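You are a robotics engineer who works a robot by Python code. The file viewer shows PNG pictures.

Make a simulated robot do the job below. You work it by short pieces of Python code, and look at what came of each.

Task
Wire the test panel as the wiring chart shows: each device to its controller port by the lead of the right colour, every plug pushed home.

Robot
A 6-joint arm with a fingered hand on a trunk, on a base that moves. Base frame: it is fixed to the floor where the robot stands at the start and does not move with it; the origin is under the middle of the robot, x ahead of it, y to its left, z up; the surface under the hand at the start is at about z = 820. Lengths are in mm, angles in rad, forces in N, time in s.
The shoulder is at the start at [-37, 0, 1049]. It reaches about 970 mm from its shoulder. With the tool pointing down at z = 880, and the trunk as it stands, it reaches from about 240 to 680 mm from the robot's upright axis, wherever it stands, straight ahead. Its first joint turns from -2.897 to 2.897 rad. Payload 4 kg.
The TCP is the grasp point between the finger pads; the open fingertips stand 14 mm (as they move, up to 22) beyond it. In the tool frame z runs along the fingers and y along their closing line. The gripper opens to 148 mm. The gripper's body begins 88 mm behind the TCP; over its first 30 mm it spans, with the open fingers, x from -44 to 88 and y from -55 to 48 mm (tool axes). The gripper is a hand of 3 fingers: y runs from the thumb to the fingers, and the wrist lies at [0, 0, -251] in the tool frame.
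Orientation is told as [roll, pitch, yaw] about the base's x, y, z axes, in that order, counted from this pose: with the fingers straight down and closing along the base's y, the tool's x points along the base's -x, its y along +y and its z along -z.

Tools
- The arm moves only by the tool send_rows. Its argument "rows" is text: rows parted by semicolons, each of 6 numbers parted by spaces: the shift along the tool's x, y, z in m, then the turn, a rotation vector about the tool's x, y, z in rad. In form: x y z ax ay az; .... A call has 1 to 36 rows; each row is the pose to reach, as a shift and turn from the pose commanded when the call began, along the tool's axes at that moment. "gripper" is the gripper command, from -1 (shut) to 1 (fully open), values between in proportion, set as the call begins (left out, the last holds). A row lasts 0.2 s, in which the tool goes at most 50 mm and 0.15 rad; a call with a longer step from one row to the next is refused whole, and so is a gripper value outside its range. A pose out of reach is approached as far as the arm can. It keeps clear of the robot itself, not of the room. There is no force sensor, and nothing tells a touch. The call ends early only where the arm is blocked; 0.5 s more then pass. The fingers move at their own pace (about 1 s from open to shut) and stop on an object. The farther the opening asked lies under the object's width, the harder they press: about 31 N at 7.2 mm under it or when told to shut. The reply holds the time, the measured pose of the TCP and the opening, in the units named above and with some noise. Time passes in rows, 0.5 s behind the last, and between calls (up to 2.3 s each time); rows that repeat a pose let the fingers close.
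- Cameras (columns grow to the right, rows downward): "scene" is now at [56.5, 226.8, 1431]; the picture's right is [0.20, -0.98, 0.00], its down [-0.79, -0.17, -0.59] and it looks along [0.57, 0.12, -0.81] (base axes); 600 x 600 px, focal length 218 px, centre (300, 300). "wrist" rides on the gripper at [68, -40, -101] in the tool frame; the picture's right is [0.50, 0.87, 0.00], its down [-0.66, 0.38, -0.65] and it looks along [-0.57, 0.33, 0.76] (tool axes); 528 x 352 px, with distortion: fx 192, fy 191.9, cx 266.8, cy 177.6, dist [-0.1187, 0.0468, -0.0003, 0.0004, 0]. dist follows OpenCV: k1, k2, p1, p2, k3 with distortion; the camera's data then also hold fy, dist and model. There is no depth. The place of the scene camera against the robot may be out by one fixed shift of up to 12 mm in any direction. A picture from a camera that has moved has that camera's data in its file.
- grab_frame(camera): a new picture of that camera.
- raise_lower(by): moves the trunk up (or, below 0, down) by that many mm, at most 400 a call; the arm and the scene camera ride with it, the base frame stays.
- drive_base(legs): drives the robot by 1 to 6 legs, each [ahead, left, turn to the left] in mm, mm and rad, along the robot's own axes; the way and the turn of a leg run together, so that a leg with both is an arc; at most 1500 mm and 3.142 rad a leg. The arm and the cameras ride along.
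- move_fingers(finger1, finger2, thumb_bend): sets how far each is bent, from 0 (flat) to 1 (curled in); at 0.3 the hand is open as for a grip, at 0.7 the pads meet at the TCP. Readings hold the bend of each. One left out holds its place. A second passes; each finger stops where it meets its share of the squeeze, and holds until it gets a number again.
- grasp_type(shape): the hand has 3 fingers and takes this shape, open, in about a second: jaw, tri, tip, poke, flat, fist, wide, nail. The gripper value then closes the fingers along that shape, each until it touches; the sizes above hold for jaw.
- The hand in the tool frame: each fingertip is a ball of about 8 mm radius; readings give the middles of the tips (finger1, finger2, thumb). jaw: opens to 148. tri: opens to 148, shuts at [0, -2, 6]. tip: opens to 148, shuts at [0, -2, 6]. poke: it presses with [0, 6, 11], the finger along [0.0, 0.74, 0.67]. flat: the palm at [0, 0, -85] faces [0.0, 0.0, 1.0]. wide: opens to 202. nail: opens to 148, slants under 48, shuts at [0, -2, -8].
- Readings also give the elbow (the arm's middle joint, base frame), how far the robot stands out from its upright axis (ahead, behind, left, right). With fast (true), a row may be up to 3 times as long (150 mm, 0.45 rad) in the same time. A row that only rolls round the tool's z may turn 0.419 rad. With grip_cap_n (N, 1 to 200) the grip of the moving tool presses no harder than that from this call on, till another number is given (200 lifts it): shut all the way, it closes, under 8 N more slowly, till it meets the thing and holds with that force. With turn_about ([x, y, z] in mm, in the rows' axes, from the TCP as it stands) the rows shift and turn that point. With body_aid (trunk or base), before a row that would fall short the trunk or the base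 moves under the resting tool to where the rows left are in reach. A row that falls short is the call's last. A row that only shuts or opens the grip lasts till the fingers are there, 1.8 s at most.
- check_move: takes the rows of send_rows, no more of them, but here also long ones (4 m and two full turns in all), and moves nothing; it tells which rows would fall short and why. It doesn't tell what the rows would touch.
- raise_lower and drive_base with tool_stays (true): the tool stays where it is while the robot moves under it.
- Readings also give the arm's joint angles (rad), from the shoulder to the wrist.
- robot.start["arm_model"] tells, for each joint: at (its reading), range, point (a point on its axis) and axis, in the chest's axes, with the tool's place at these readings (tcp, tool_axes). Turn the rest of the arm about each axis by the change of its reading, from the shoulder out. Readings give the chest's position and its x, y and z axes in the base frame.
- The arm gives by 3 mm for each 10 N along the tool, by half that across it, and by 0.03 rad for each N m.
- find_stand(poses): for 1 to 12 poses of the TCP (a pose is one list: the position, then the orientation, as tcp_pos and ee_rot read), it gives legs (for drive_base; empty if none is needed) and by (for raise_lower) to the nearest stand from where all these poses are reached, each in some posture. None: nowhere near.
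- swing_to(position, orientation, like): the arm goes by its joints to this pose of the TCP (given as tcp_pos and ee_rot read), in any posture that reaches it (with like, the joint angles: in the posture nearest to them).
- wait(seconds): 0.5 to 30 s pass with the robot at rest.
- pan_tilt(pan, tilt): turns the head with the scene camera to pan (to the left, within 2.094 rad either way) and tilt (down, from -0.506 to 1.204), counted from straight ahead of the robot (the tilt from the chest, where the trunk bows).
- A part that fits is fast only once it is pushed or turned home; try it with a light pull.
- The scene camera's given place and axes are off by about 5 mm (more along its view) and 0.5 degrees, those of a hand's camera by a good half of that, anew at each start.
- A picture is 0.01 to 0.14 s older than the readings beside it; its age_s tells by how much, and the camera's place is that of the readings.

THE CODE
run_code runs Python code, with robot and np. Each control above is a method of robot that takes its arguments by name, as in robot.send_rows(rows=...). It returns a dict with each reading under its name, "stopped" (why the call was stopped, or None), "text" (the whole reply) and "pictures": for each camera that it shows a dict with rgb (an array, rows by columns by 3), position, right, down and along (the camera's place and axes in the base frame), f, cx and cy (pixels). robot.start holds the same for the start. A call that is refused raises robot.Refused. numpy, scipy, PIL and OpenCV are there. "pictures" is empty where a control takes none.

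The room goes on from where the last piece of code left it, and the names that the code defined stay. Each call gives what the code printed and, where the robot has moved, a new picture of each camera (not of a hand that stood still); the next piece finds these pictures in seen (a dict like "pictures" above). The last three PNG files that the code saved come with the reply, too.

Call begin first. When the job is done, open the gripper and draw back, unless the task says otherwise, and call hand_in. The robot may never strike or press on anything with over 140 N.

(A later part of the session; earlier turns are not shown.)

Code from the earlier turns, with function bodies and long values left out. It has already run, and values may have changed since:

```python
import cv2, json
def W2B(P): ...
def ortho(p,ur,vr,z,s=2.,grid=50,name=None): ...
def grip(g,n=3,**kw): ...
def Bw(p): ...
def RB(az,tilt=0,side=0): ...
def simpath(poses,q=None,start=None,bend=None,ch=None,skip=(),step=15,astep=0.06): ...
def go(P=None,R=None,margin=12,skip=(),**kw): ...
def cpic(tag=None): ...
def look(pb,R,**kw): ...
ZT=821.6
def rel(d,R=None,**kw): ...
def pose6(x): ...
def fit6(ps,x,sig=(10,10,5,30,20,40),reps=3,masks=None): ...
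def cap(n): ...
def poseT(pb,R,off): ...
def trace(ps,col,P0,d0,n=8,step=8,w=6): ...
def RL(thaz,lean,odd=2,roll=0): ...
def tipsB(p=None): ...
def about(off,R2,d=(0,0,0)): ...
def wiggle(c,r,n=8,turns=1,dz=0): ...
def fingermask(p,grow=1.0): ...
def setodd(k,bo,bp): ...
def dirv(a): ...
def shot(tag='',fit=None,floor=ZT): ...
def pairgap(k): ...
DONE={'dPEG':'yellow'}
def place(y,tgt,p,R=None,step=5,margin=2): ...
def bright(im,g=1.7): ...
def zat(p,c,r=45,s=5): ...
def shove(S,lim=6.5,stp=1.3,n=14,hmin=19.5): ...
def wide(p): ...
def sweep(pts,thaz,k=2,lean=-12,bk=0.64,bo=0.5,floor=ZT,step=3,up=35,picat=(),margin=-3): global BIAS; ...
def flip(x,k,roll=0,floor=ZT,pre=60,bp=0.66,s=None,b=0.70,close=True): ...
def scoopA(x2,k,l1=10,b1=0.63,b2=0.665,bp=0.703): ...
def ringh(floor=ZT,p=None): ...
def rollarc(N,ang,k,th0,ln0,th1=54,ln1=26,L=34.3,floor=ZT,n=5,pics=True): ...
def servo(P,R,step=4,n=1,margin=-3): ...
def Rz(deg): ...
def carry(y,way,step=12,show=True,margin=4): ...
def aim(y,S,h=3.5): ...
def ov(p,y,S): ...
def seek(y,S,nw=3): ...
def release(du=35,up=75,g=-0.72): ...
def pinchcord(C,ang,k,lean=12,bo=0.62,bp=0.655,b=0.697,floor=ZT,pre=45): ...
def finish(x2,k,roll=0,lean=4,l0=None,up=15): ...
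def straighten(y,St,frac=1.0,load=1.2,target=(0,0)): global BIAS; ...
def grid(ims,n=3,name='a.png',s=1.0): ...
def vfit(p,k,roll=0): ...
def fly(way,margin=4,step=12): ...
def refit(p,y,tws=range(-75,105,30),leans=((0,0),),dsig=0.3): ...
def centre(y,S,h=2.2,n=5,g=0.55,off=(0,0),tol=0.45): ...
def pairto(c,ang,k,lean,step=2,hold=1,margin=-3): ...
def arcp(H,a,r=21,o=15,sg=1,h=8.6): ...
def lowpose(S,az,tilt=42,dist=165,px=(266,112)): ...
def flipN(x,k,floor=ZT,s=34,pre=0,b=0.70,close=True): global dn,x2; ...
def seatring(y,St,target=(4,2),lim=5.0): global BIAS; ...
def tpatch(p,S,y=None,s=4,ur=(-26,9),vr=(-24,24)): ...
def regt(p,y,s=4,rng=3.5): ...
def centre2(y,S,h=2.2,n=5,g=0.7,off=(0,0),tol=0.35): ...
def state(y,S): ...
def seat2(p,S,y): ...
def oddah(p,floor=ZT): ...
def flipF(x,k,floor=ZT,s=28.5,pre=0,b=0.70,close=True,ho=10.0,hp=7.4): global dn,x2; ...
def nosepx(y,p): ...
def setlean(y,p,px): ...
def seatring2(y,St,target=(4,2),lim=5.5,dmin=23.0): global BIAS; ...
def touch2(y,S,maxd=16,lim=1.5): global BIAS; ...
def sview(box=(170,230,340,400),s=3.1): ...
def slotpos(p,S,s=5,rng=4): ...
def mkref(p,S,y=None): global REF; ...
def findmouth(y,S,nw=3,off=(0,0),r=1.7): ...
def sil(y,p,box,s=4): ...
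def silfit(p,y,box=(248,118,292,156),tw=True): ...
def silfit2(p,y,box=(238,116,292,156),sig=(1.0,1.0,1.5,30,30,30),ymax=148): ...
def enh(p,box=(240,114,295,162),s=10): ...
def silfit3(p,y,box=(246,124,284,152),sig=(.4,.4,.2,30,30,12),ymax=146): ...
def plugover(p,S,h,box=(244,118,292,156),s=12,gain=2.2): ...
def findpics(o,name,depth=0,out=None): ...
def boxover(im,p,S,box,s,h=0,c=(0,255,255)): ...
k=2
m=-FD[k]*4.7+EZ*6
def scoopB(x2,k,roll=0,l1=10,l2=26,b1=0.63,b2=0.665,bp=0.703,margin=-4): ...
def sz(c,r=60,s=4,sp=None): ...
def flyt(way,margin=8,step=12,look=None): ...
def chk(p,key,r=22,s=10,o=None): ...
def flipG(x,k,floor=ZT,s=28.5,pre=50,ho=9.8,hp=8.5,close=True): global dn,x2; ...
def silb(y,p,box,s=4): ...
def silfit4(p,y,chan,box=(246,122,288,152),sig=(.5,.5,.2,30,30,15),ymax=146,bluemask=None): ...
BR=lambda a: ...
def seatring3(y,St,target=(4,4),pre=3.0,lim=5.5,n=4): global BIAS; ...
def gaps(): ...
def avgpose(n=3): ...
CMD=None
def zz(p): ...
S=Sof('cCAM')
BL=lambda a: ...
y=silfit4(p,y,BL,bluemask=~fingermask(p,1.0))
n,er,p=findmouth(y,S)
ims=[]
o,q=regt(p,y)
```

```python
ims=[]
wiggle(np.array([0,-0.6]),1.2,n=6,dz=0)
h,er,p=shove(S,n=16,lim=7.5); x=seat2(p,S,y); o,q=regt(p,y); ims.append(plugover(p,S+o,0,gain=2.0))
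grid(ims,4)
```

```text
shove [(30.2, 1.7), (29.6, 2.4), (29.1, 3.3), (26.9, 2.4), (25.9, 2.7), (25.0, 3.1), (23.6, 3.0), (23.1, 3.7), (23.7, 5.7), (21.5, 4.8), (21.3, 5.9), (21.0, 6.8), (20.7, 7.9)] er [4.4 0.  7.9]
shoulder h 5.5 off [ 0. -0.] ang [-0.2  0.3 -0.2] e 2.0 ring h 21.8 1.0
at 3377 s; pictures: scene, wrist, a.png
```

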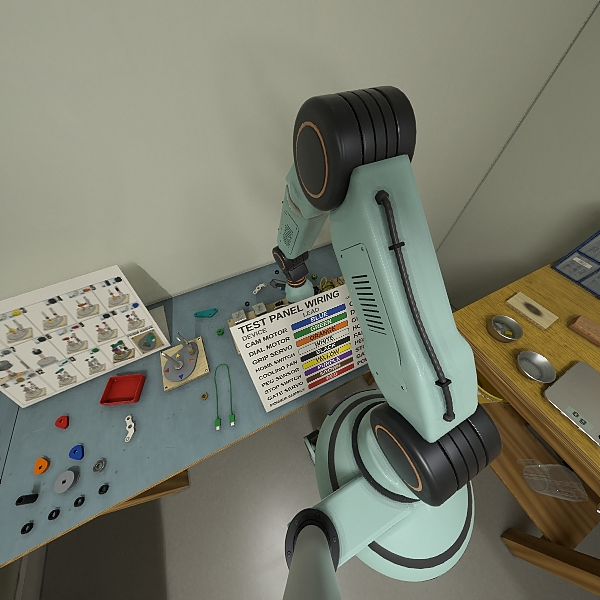

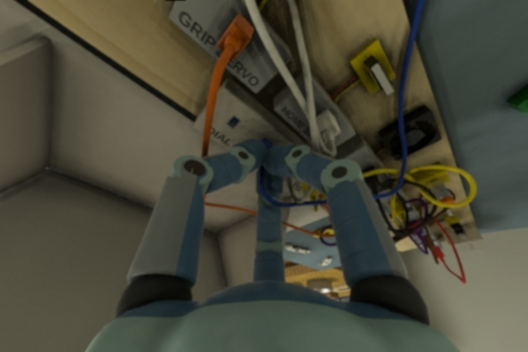

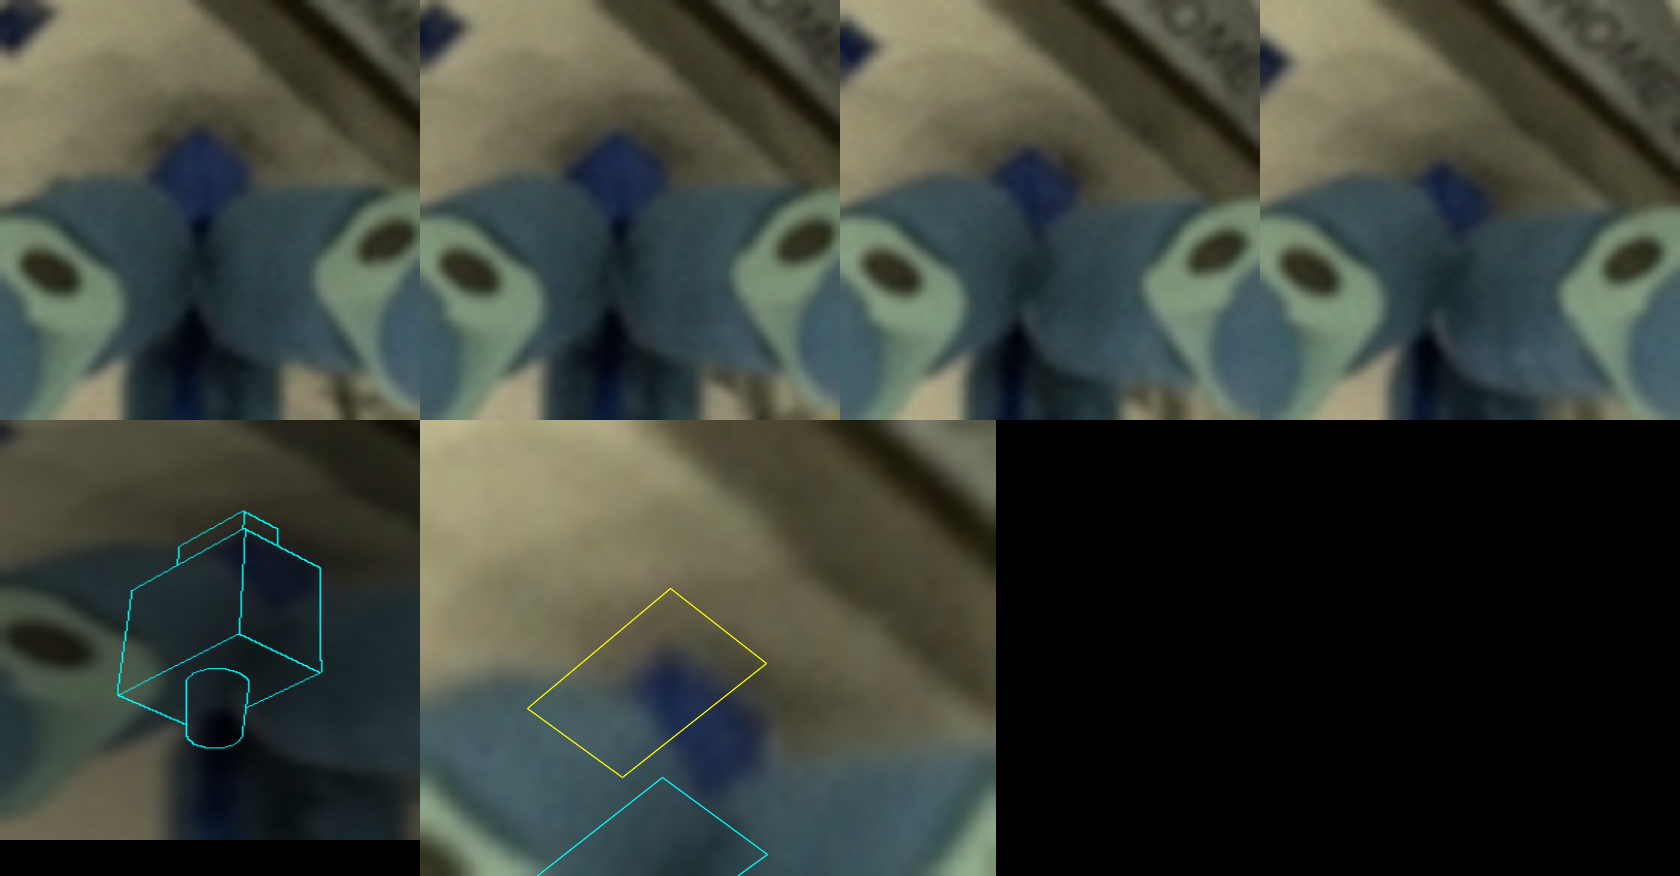

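```python
ims=[]
rel(Bw([1,0,2]),step=3,show=False)
release(du=25,up=85)
P,R,el=lowpose(S+[0,0,4],-120,tilt=28,dist=170,px=(266,90)); print(W2B(P),el); go(P,R,show=False,hold=2,margin=15); p=cpic(); wide(p); chk(p,'cCAM'); chk(p,'cHOME')
grid(ims[1:],2)
```

```text
[574.8  87.3 922.9] 45.811907128376134
cCAM h -2.0 o [1.1 0.7] [-2.2  1.7 -0.8] e 5.4
cHOME h 1.0 o [1.1 0.7] [ 0.  -5.9  2.8] e 6.5
at 3385 s; pictures: scene, wrist, a.png
```

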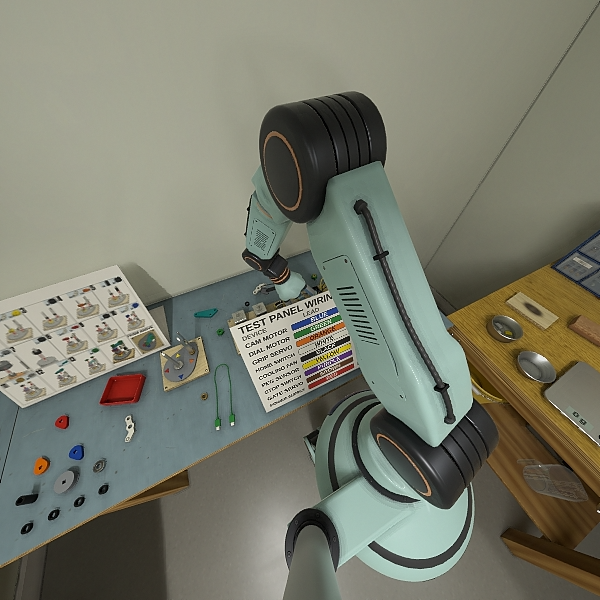

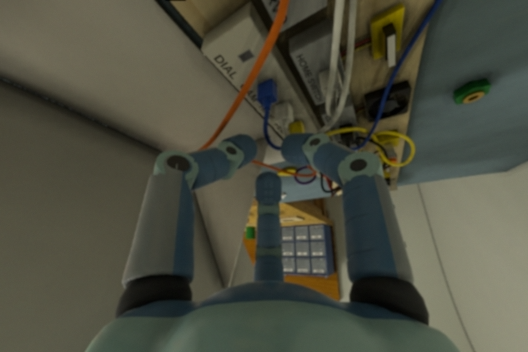

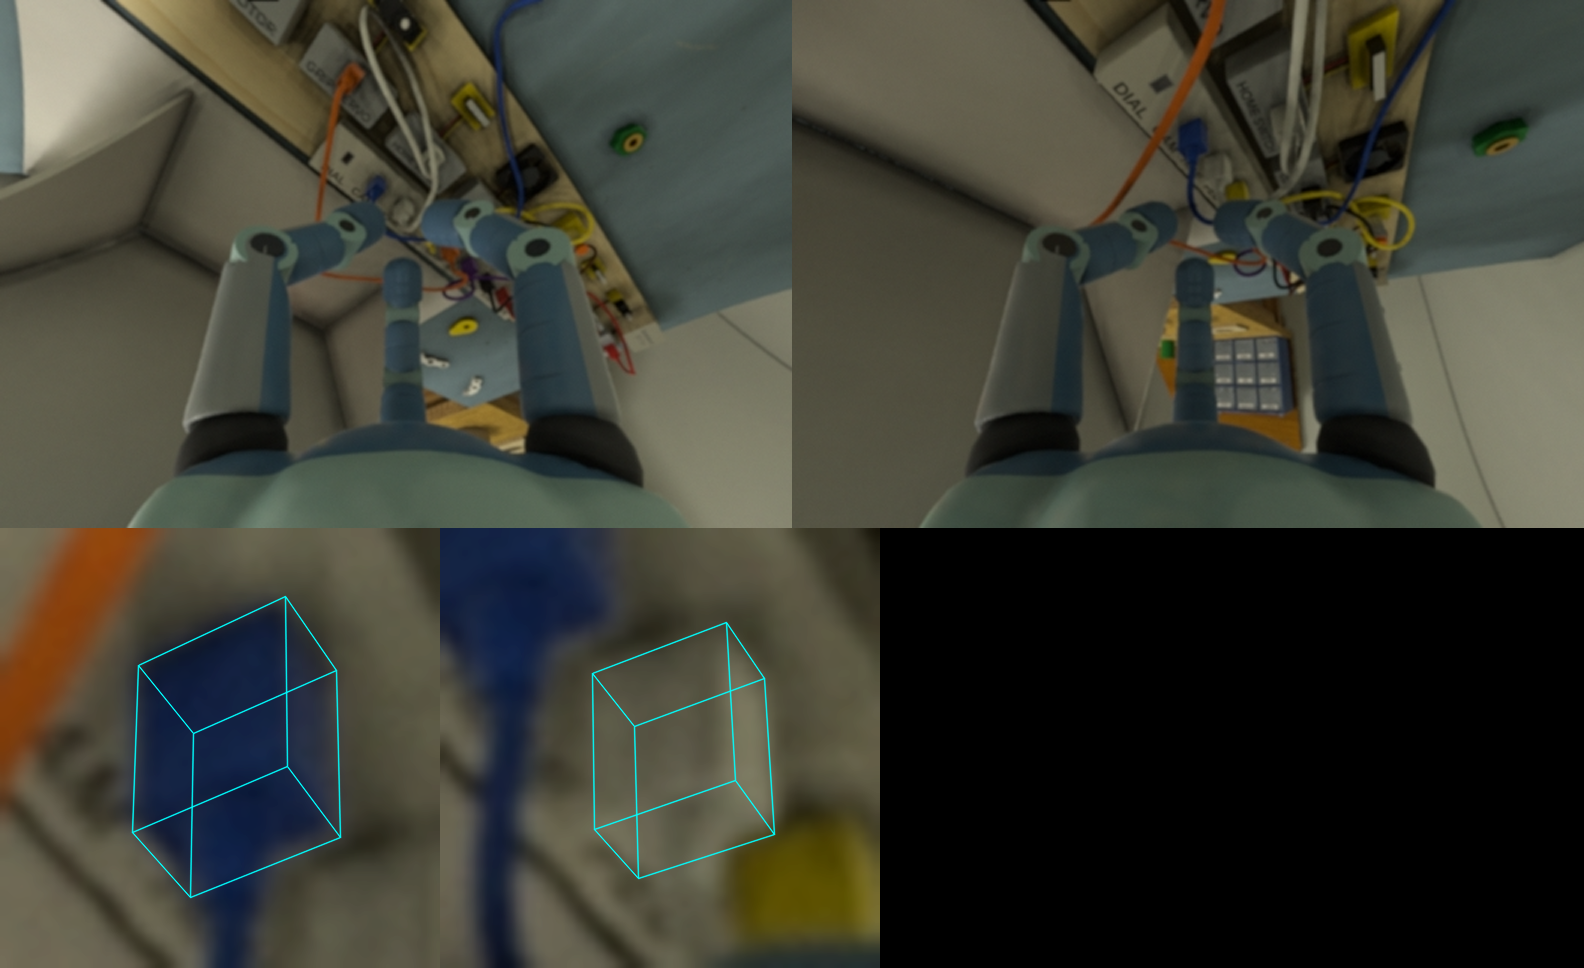

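```python
DONE['cCAM']='blue'; ims=[]
go(CMD[0]+Bw([20,0,70]),show=False,margin=10)
go(Bw([720,90,1000]),RB(-150,0),show=False,margin=10)
p=look((752,75,895),RB(-165,6),margin=8); wide(p)
ims.append(ortho(p,(690,830),(20,170),ZT+3,s=4,grid=20))
grid(ims,2)
```

```text
at 3389 s; pictures: scene, wrist, a.png
```

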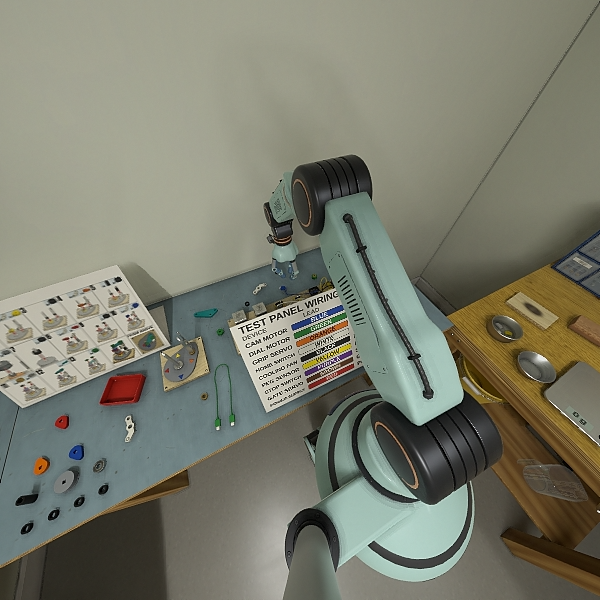

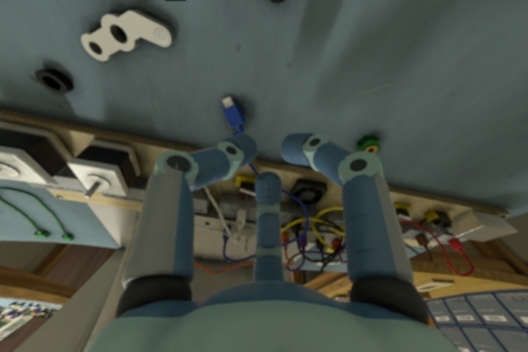

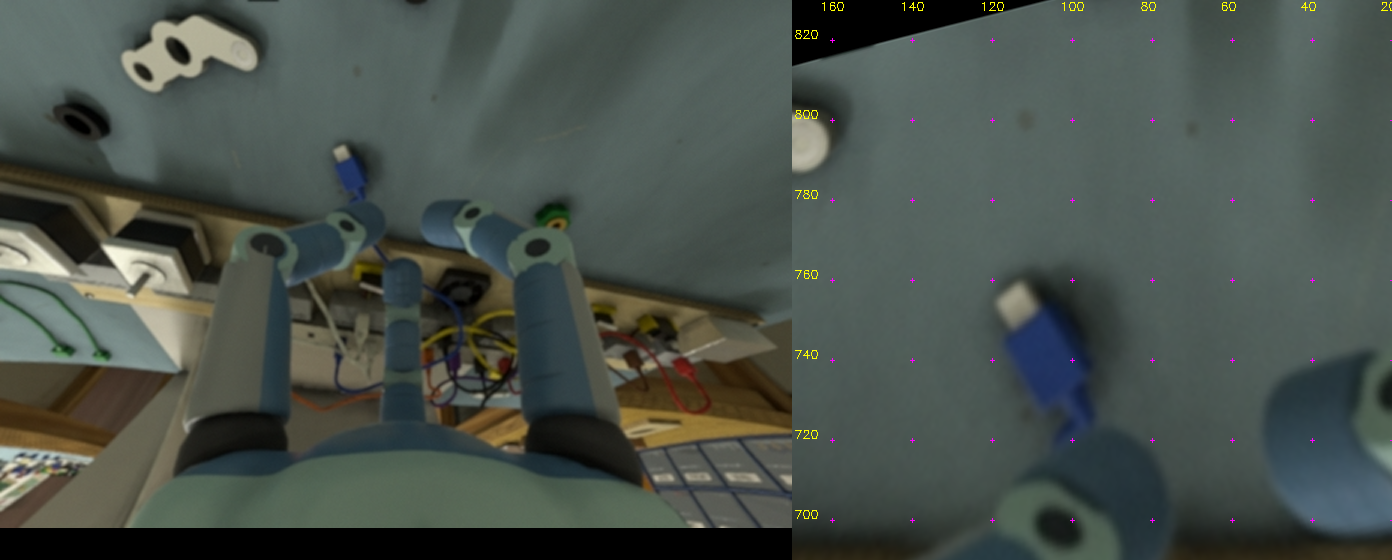

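```python
ims=[]
ps=[look((725,80,895),RB(-150,4),margin=8), look((745,75,890),RB(-85,4),margin=8), look((765,110,895),RB(-10,4),margin=8)]
for p in ps: ims.append(bright(zat(p,np.array([735,103,ZT+5]),42,7),1.3))
for rl in (0,45,90,135):
    r=fit6(ps,[749,110,ZT+6,35,0,rl],sig=(5,5,3,15,15,25),reps=3); print(rl,np.round(r[0],1),round(r[1],1))
grid(ims,3)
```

```text
0 [750.9 110.2 827.8  39.9  20.   -5.9] 5.6
45 [750.9 110.1 827.5  39.7  19.   11.7] 5.9
90 [750.8 111.  826.   35.5   3.3  94.5] 9.2
135 [751.  110.2 827.9  39.1  18.8 160.1] 6.0
at 3395 s; pictures: scene, wrist, a.png
```

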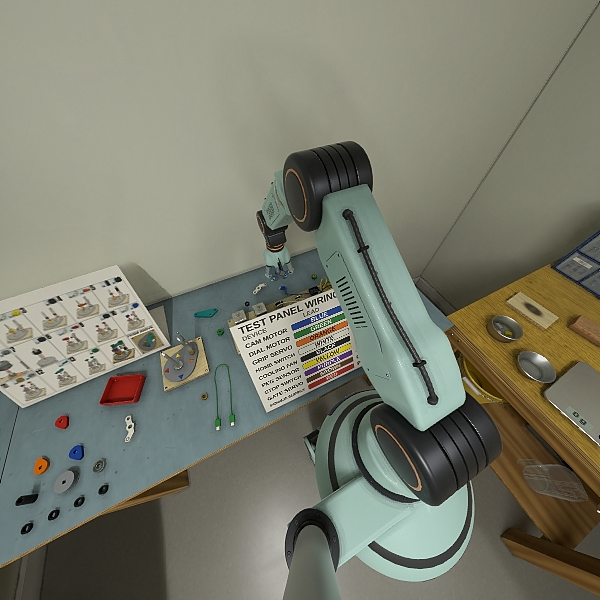

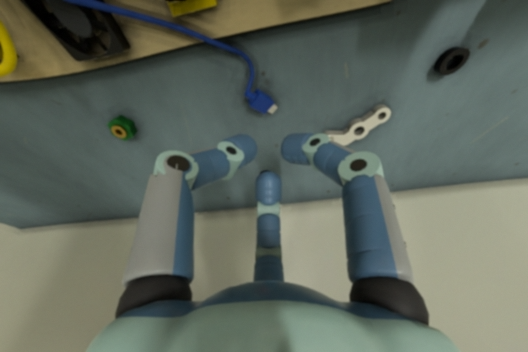

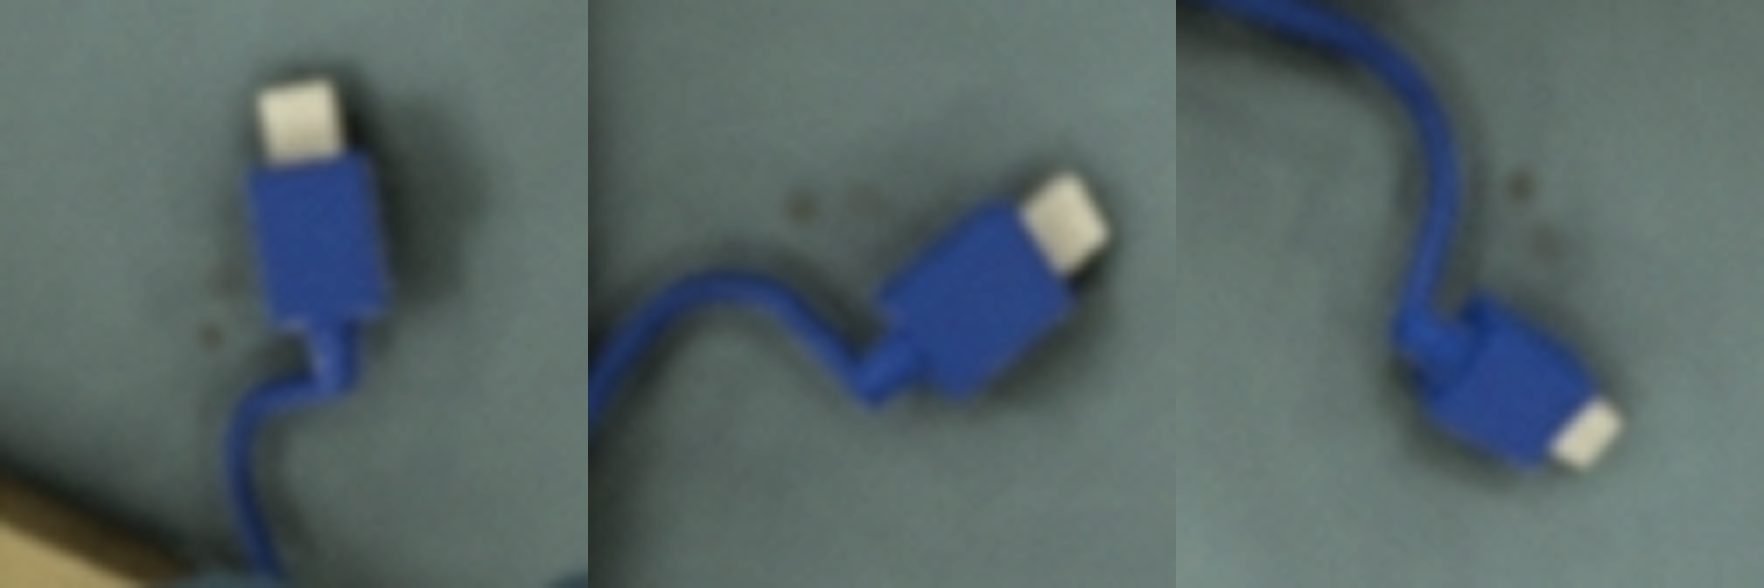

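```python
ims=[]
go(Bw([765,120,930]),RB(-80,0),show=False,margin=8)
H=np.array([732,94.5])
sweep([arcp(H,a,r=19,o=o_,sg=-1) for a,o_ in [(44,21),(40,15),(25,15),(10,15),(-5,15),(-18,15),(-28,15)]],90,k=2,picat=(3,6))
ps=[look((735,85,895),RB(-150,4),margin=8), look((745,60,890),RB(-85,4),margin=8), look((765,90,895),RB(0,4),margin=8)]
for p in ps: ims.append(bright(zat(p,np.array([738,92,ZT+5]),45,5),1.3))
grid(ims,3)
```

```text
tip [730.9 123.9  10.3]
tip [747.7 113.1   8.1]
tip [755.   99.9   8.5]
at 3416 s; pictures: scene, wrist, a.png
```

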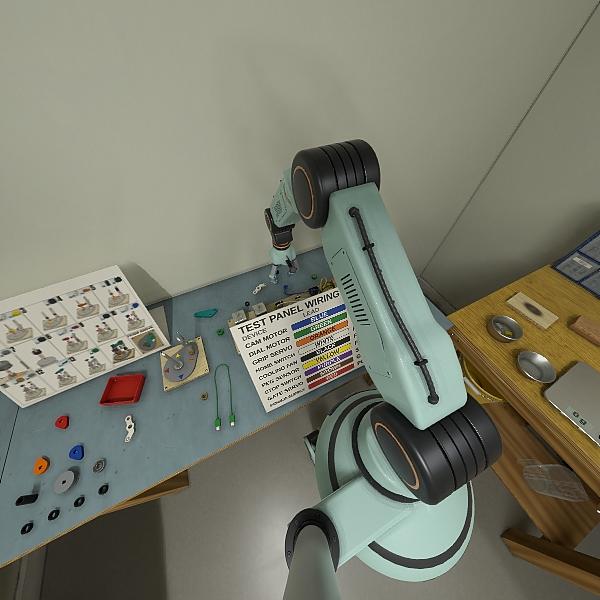

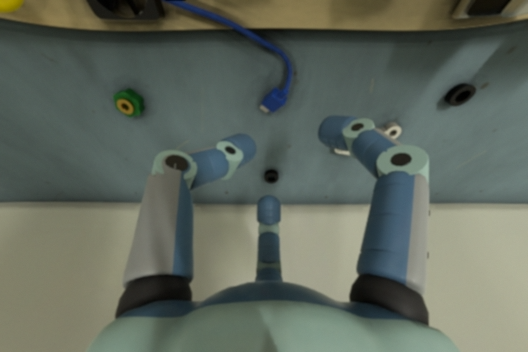

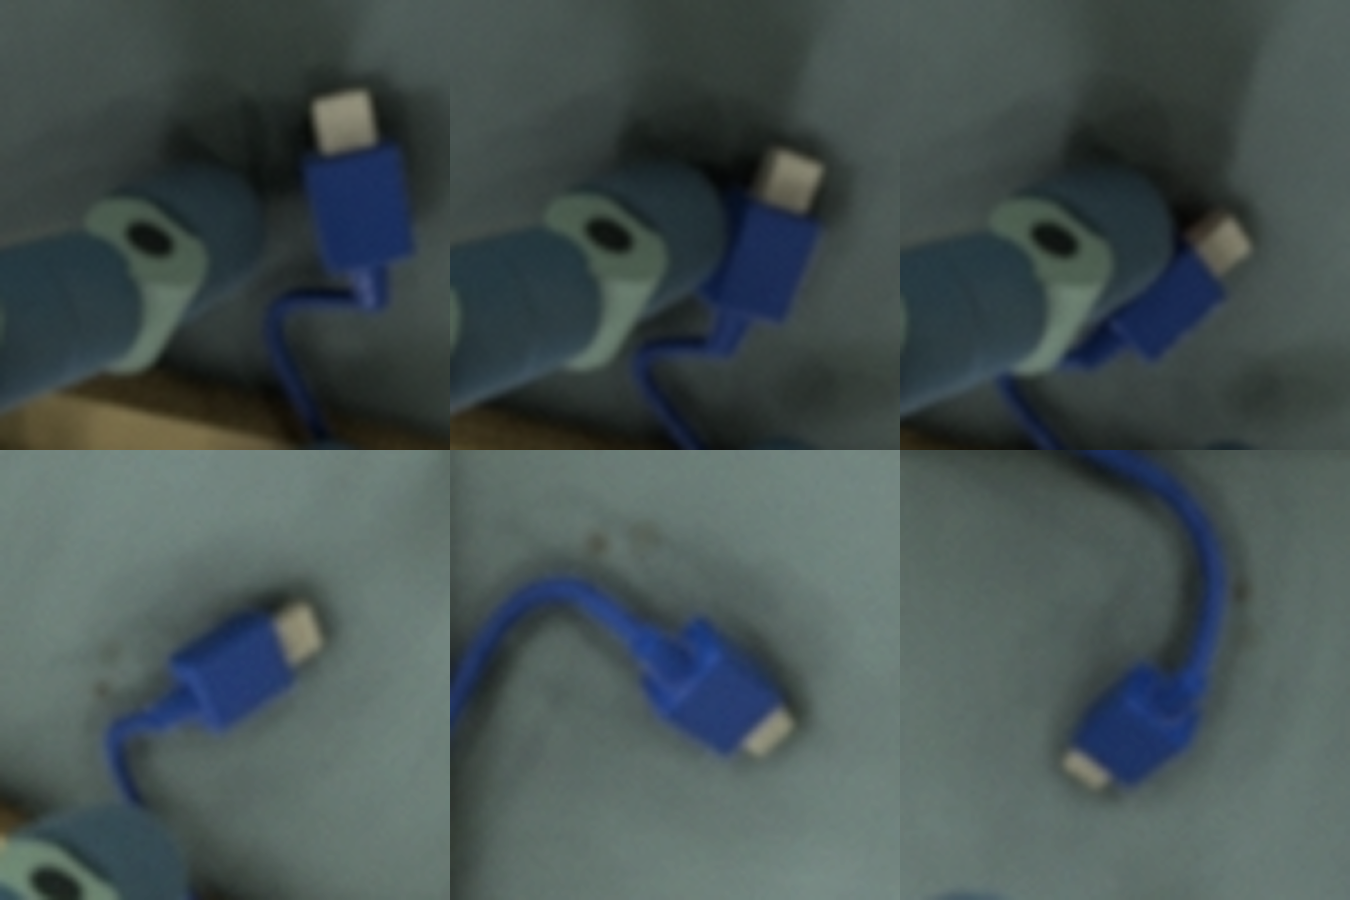

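```python
ims=[]
best=None
for a0 in (-25,-40):
  for rl in (-20,20):
    r=fit6(ps,[750,83,ZT+7,a0,30,rl],sig=(5,5,3,15,15,25),reps=3); print(np.round(r[0],1),round(r[1],1))
    if best is None or r[1]<best[1]: best=r
x6=best[0]; O,Rp=pose6(x6); Hh=W2B(O-Rp[:,0]*26); print('hinge',Hh,Hh[2]-ZT)
for im in best[2]: ims.append(cv2.resize(im[:,:im.shape[1]//2],(420,420)))
grid(ims,3)
```

```text
[749.1  88.9 829.7 -37.   27.4   0.7] 5.1
[748.8  88.9 830.3 -36.9  22.4  21.8] 5.2
[749.1  88.9 829.8 -37.1  27.6  -0.6] 5.1
[749.   88.8 829.6 -36.9  28.1   1.9] 5.1
hinge [730.7 102.8 841.9] 20.274548218832138
at 3416 s; pictures: a.png
```

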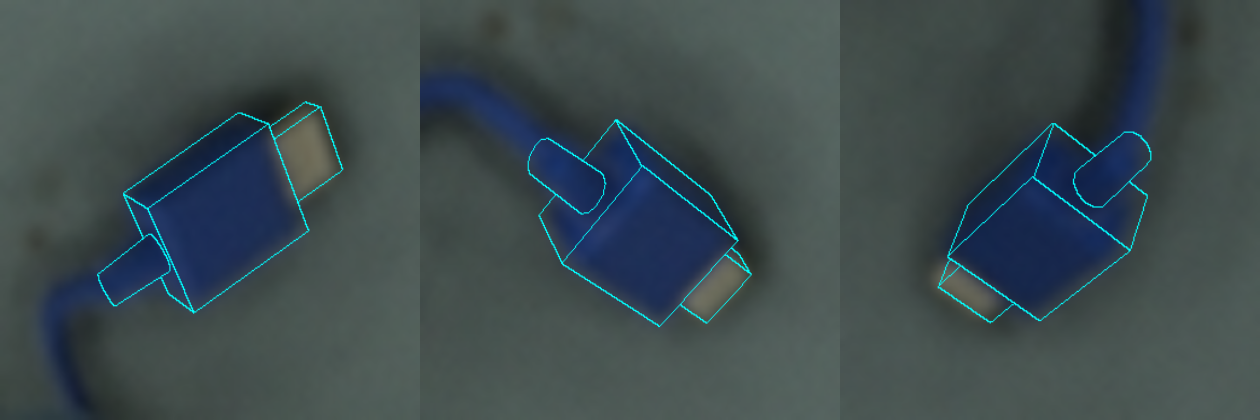

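```python
try:
    tr=trace(ps,'blue',Hh,[-0.8,0.3,-0.5],n=9,step=6,w=5); tr[:,2]-=ZT; print(np.round(tr,1))
except Exception as e_: print(e_)
```

```text
[[732.2 101.3  16.9   3.    0.6]
 [727.8 103.   13.2   3.    0.3]
 [723.5 104.3   9.1   3.    0.2]
 [718.9 104.6   5.    3.    0.2]
 [716.1 103.2  -1.4   3.    0.2]
 [714.7 101.2  -7.8   3.    0.2]
 [712.9  99.1 -13.3   3.    0.2]
 [711.7  97.1 -18.9   3.    0.3]
 [711.   95.1 -24.6   3.    0.3]]
at 3416 s; pictures: none, as the robot has not moved
```

```python
ims=[ortho(p_,(680,770),(60,130),ZT+2,s=7,grid=10) for p_ in ps[1:]]
ang=327; C=np.array([*x6[:2],0])-dirv(x6[3])*26.5; C[2]=8.6; print(C)
R=RL(ang,16,k); P=poseT(C+[0,0,ZT],R,m)
s=simpath([(P+[0,0,50],R),(P,R),(poseT(C+[3,-2,ZT+18],RL(ang,28,k),m),RL(ang,28,k))],skip=('table',)); print(s)
grid(ims,2)
```

```text
[727.9 104.9   8.6]
{'ok': np.True_, 'why': '', 'q': array([-0.1,  0.8,  0. ,  1.9, -1.5,  0.3, -1. ]), 'clear': (-13.1, 'board', 'finger'), 'jm': np.float64(0.7), 'dq': np.float64(0.26)}
at 3416 s; pictures: a.png
```

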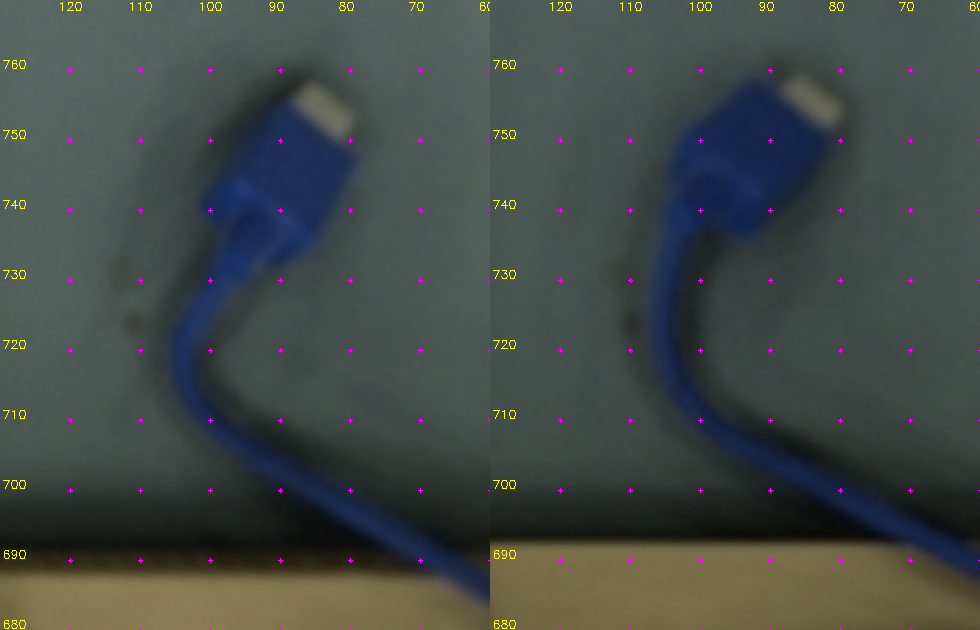

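```python
for ang,ln_,rl in [(327,16,0),(327,6,0),(327,6,-4),(327,6,4),(320,6,0),(335,6,0),(327,3,0)]:
    R=RL(ang,ln_,k,rl); P=poseT(C+[0,0,ZT],R,m)
    s=simpath([(P+[0,0,50],R),(P,R)],skip=('table',),bend=(0.66,0.66,0.5)); print(ang,ln_,rl,s['ok'],s['clear'],s['jm'])
```

```text
327 16 0 True (0.8, 'board', 'finger') 0.81
327 6 0 True (2.8, 'board', 'finger') 0.54
327 6 -4 True (4.0, 'board', 'finger') 0.63
327 6 4 True (1.8, 'board', 'finger') 0.42
320 6 0 True (1.1, 'board', 'finger') 0.68
335 6 0 True (5.1, 'board', 'finger') 0.38
327 3 0 True (3.5, 'board', 'finger') 0.48
at 3416 s; pictures: none, as the robot has not moved
```

```python
ims=[]
ang=328; R=RL(ang,6,k,-3); P=poseT(C+[0,0,ZT],R,m)
go(Bw([750,95,930]),RB(50,0),show=False,margin=5)
go(P+[0,0,55],R,show=False,margin=4); grip(-0.7,3,grip_cap_n=200); setodd(k,0.5,0.655)
go(P+[0,0,24],R,hold=2,show=False,margin=2); p=shot('hover')
r=fit6([p],x6,sig=(4,4,.5,5,3,3),reps=3); print(np.round(r[0],1),r[1]); ims.append(cv2.resize(r[2][0][:,:r[2][0].shape[1]//2],(450,450)))
grid(ims,3)
```

```text
hover [33.7 30.6 36.9] [0.65, 0.65, 0.5] 
[748.9  88.4 829.3 -39.8  26.6  -0.7] 3.6979151185455525
at 3423 s; pictures: scene, wrist, a.png
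```

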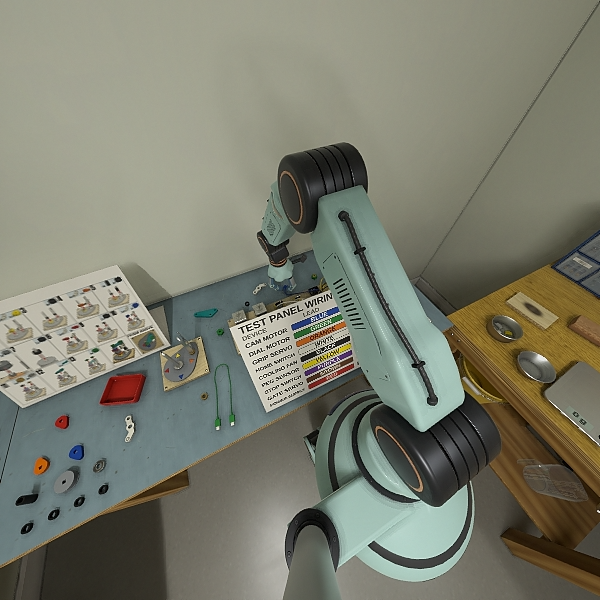

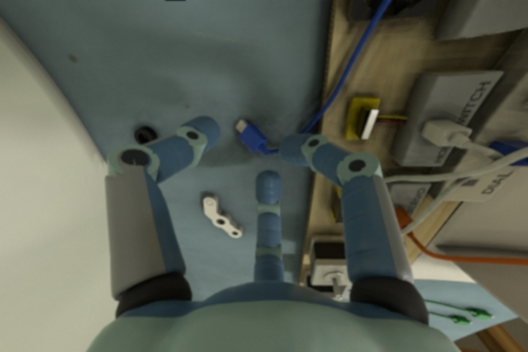

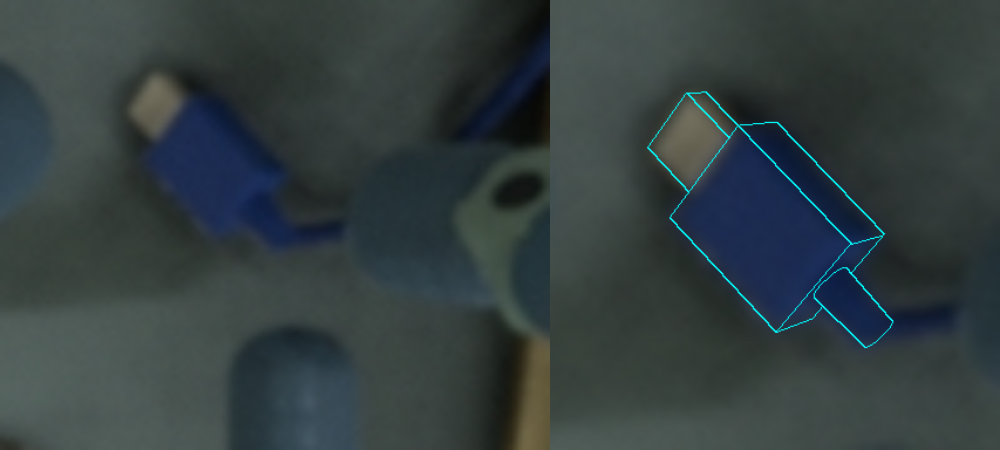

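```python
ims=[]
x6=r[0]; C=np.array([*x6[:2],0])-dirv(x6[3])*26.5; C[2]=9.3
R=RL(ang,6,k,-1.5); P=poseT(C+[0,0,ZT],R,m)
servo(P+[0,0,6],R); shot('6'); servo(P,R,step=2); cap(10); p=shot('down'); print(tipsB(p))
setodd(k,None,0.68); shot('68 gap %s'%pairgap(k)); setodd(k,None,0.70); p=shot('70 gap %s'%pairgap(k))
grid(ims,2)
```

```text
6 [15.7 13.3 19.5] [0.65, 0.65, 0.5] 
down [12.4 10.1 16.3] [0.65, 0.65, 0.5] 
[[716.5  94.2 834. ]
 [733.7 119.4 831.7]
 [770.4  79.5 837.9]]
68 gap 21.8 [11.6 10.9 16.3] [0.68, 0.68, 0.5] 
70 gap 18.4 [11.  10.1 16.3] [0.69, 0.69, 0.5]
at 3428 s; pictures: scene, wrist, a.png
```

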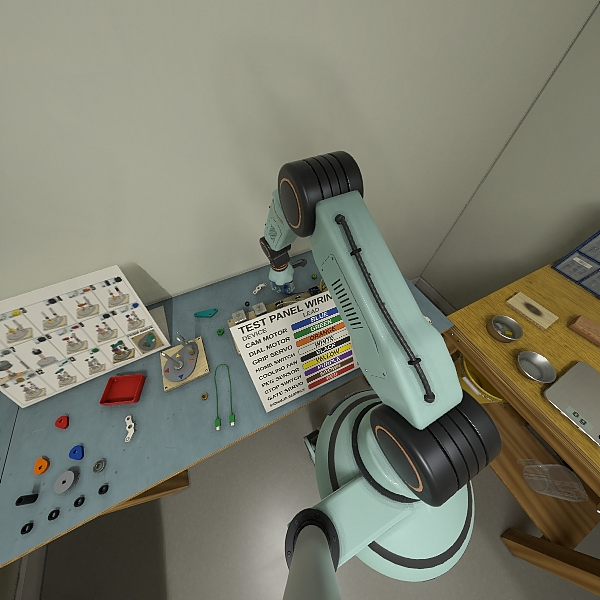

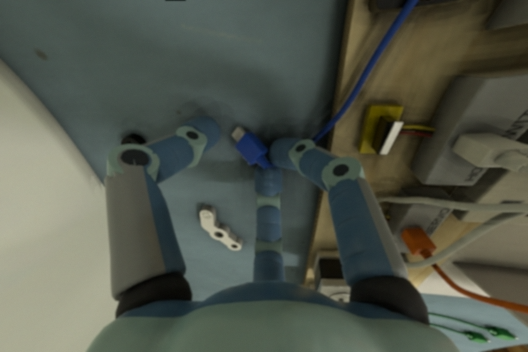

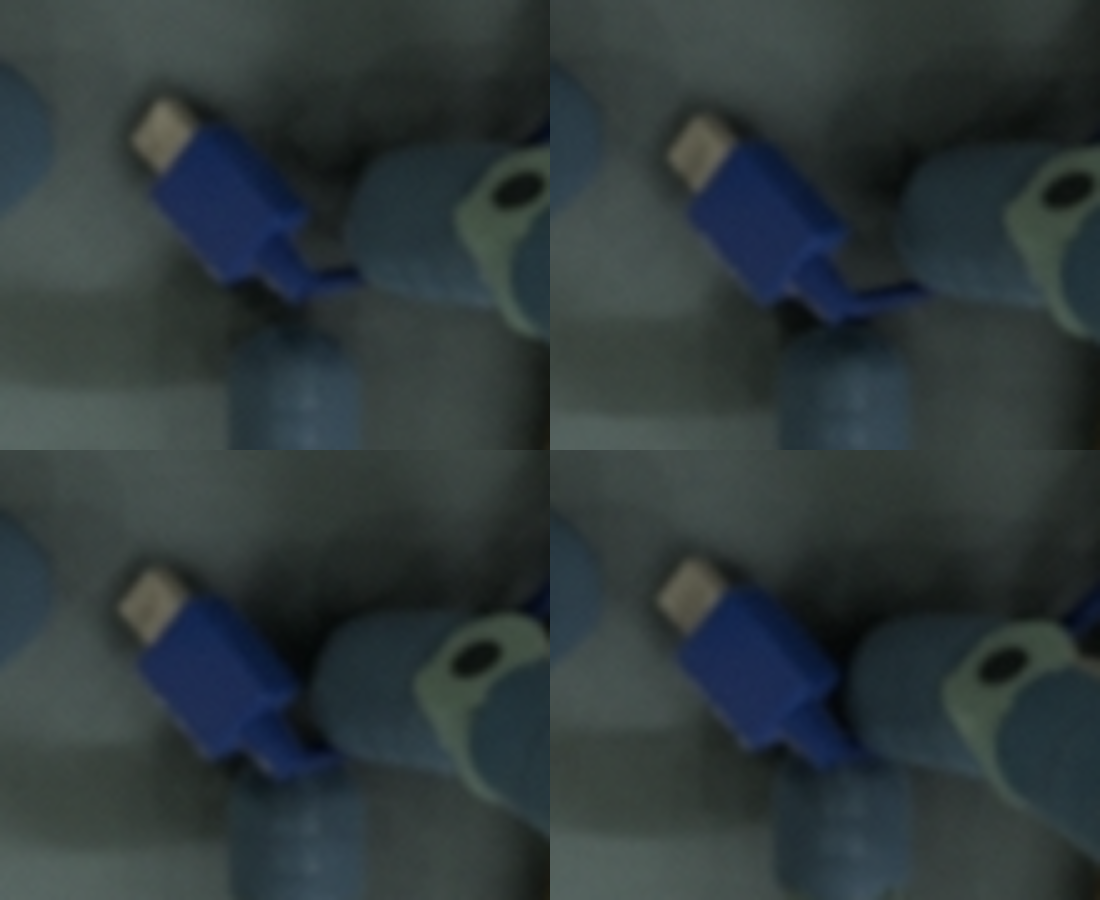

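```python
ims=[]
setodd(k,None,0.655); shot('open gap %s'%pairgap(k))
dn=Bw(dirv(ang)); R=RL(ang,6,k,0)
go(*about(m,R,dn*3.0+[0,0,-2.6]),step=1.5,hold=2,show=False,margin=-4); p=shot('down'); print(tipsB(p))
setodd(k,None,0.68); shot('68 gap %s'%pairgap(k)); setodd(k,None,0.703); p=shot('70 gap %s'%pairgap(k))
grid(ims,2)
```

```text
open gap 28.1 [11.8  9.6 16.3] [0.65, 0.65, 0.5] 
down [ 8.3  9.  13.4] [0.65, 0.66, 0.5] 
[[719.4  94.3 829.9]
 [736.2 117.3 830.6]
 [773.2  77.8 835. ]]
68 gap 18.4 [ 7.7  8.1 13.2] [0.69, 0.68, 0.5] 
70 gap 15.3 [ 8.   8.6 13.4] [0.69, 0.7, 0.5]
at 3433 s; pictures: scene, wrist, a.png
```

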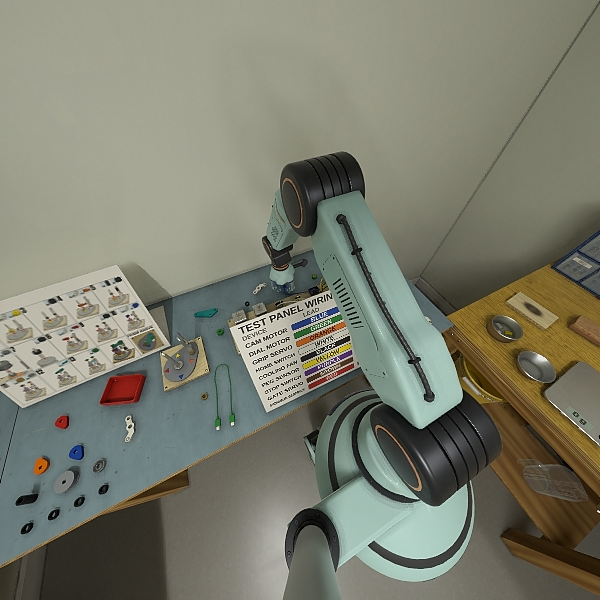

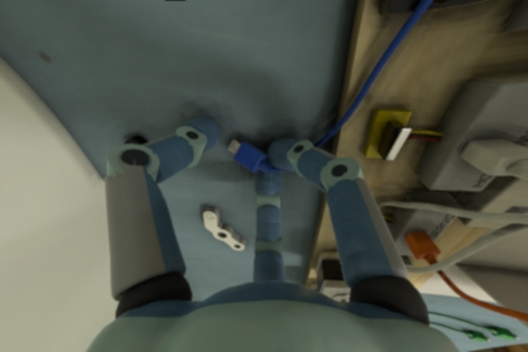

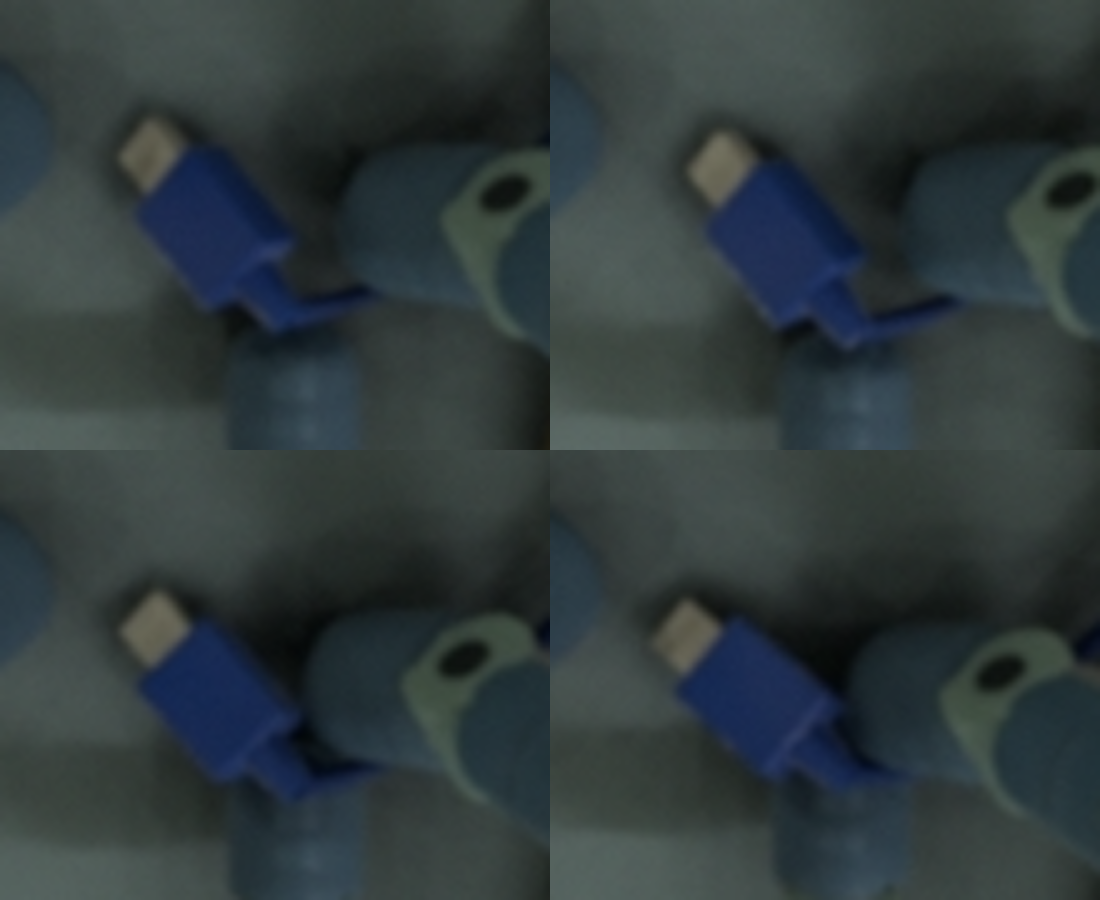

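```python
ims=[]
x2=np.array([*x6[:2],ang])
go(*about(m,RL(ang,17,k,-2),dn*0.5+[0,0,2]),astep=0.04,step=2,hold=1,show=False,margin=-1,skip=('table',)); setodd(k,0.575,None); shot('17 gap %s'%pairgap(k))
go(*about(m,RL(ang,26,k,-2),dn*1+[0,0,4]),astep=0.04,step=2,hold=1,show=False,margin=0,skip=('table',)); setodd(k,0.605,None); shot('26')
rel(dn*2+[0,0,6],step=2,show=False); setodd(k,0.63,None); shot('a gap %s'%pairgap(k))
grid(ims,3)
```

```text
17 gap 15.9 [ 9.9  9.9 19.3] [0.69, 0.7, 0.57] 
26 [14.2 14.2 26.7] [0.69, 0.7, 0.6] 
a gap 15.8 [19.8 20.1 30.2] [0.69, 0.7, 0.63]
at 3441 s; pictures: scene, wrist, a.png
```

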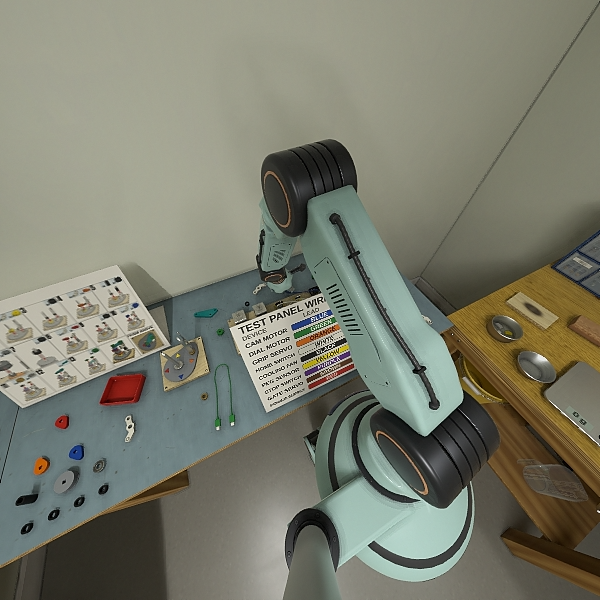

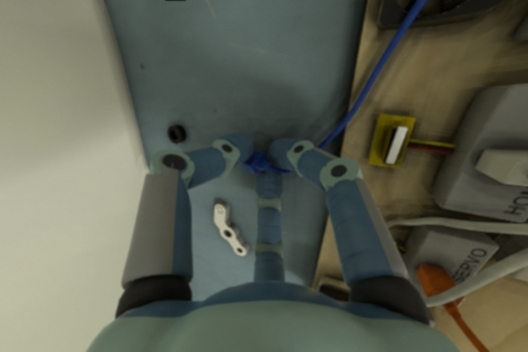

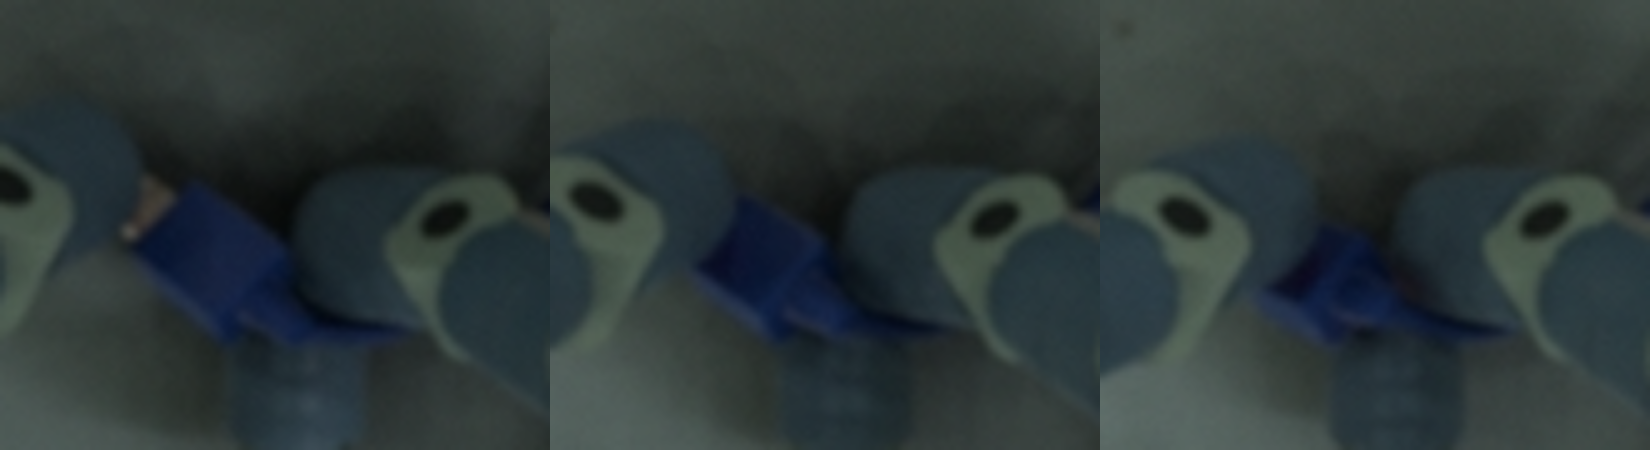

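```python
ims=[]
rel(dn*3+[0,0,7],step=2,show=False); setodd(k,0.655,None); shot('a2 gap %s'%pairgap(k))
rel([0,0,4],step=2,show=False); setodd(k,0.68,None); shot('68')
grid(ims,3)
```

```text
a2 gap 16.2 [26.5 27.1 35.6] [0.7, 0.7, 0.65] 
68 [30.  29.3 37.4] [0.7, 0.68, 0.68]
at 3445 s; pictures: scene, wrist, a.png
```

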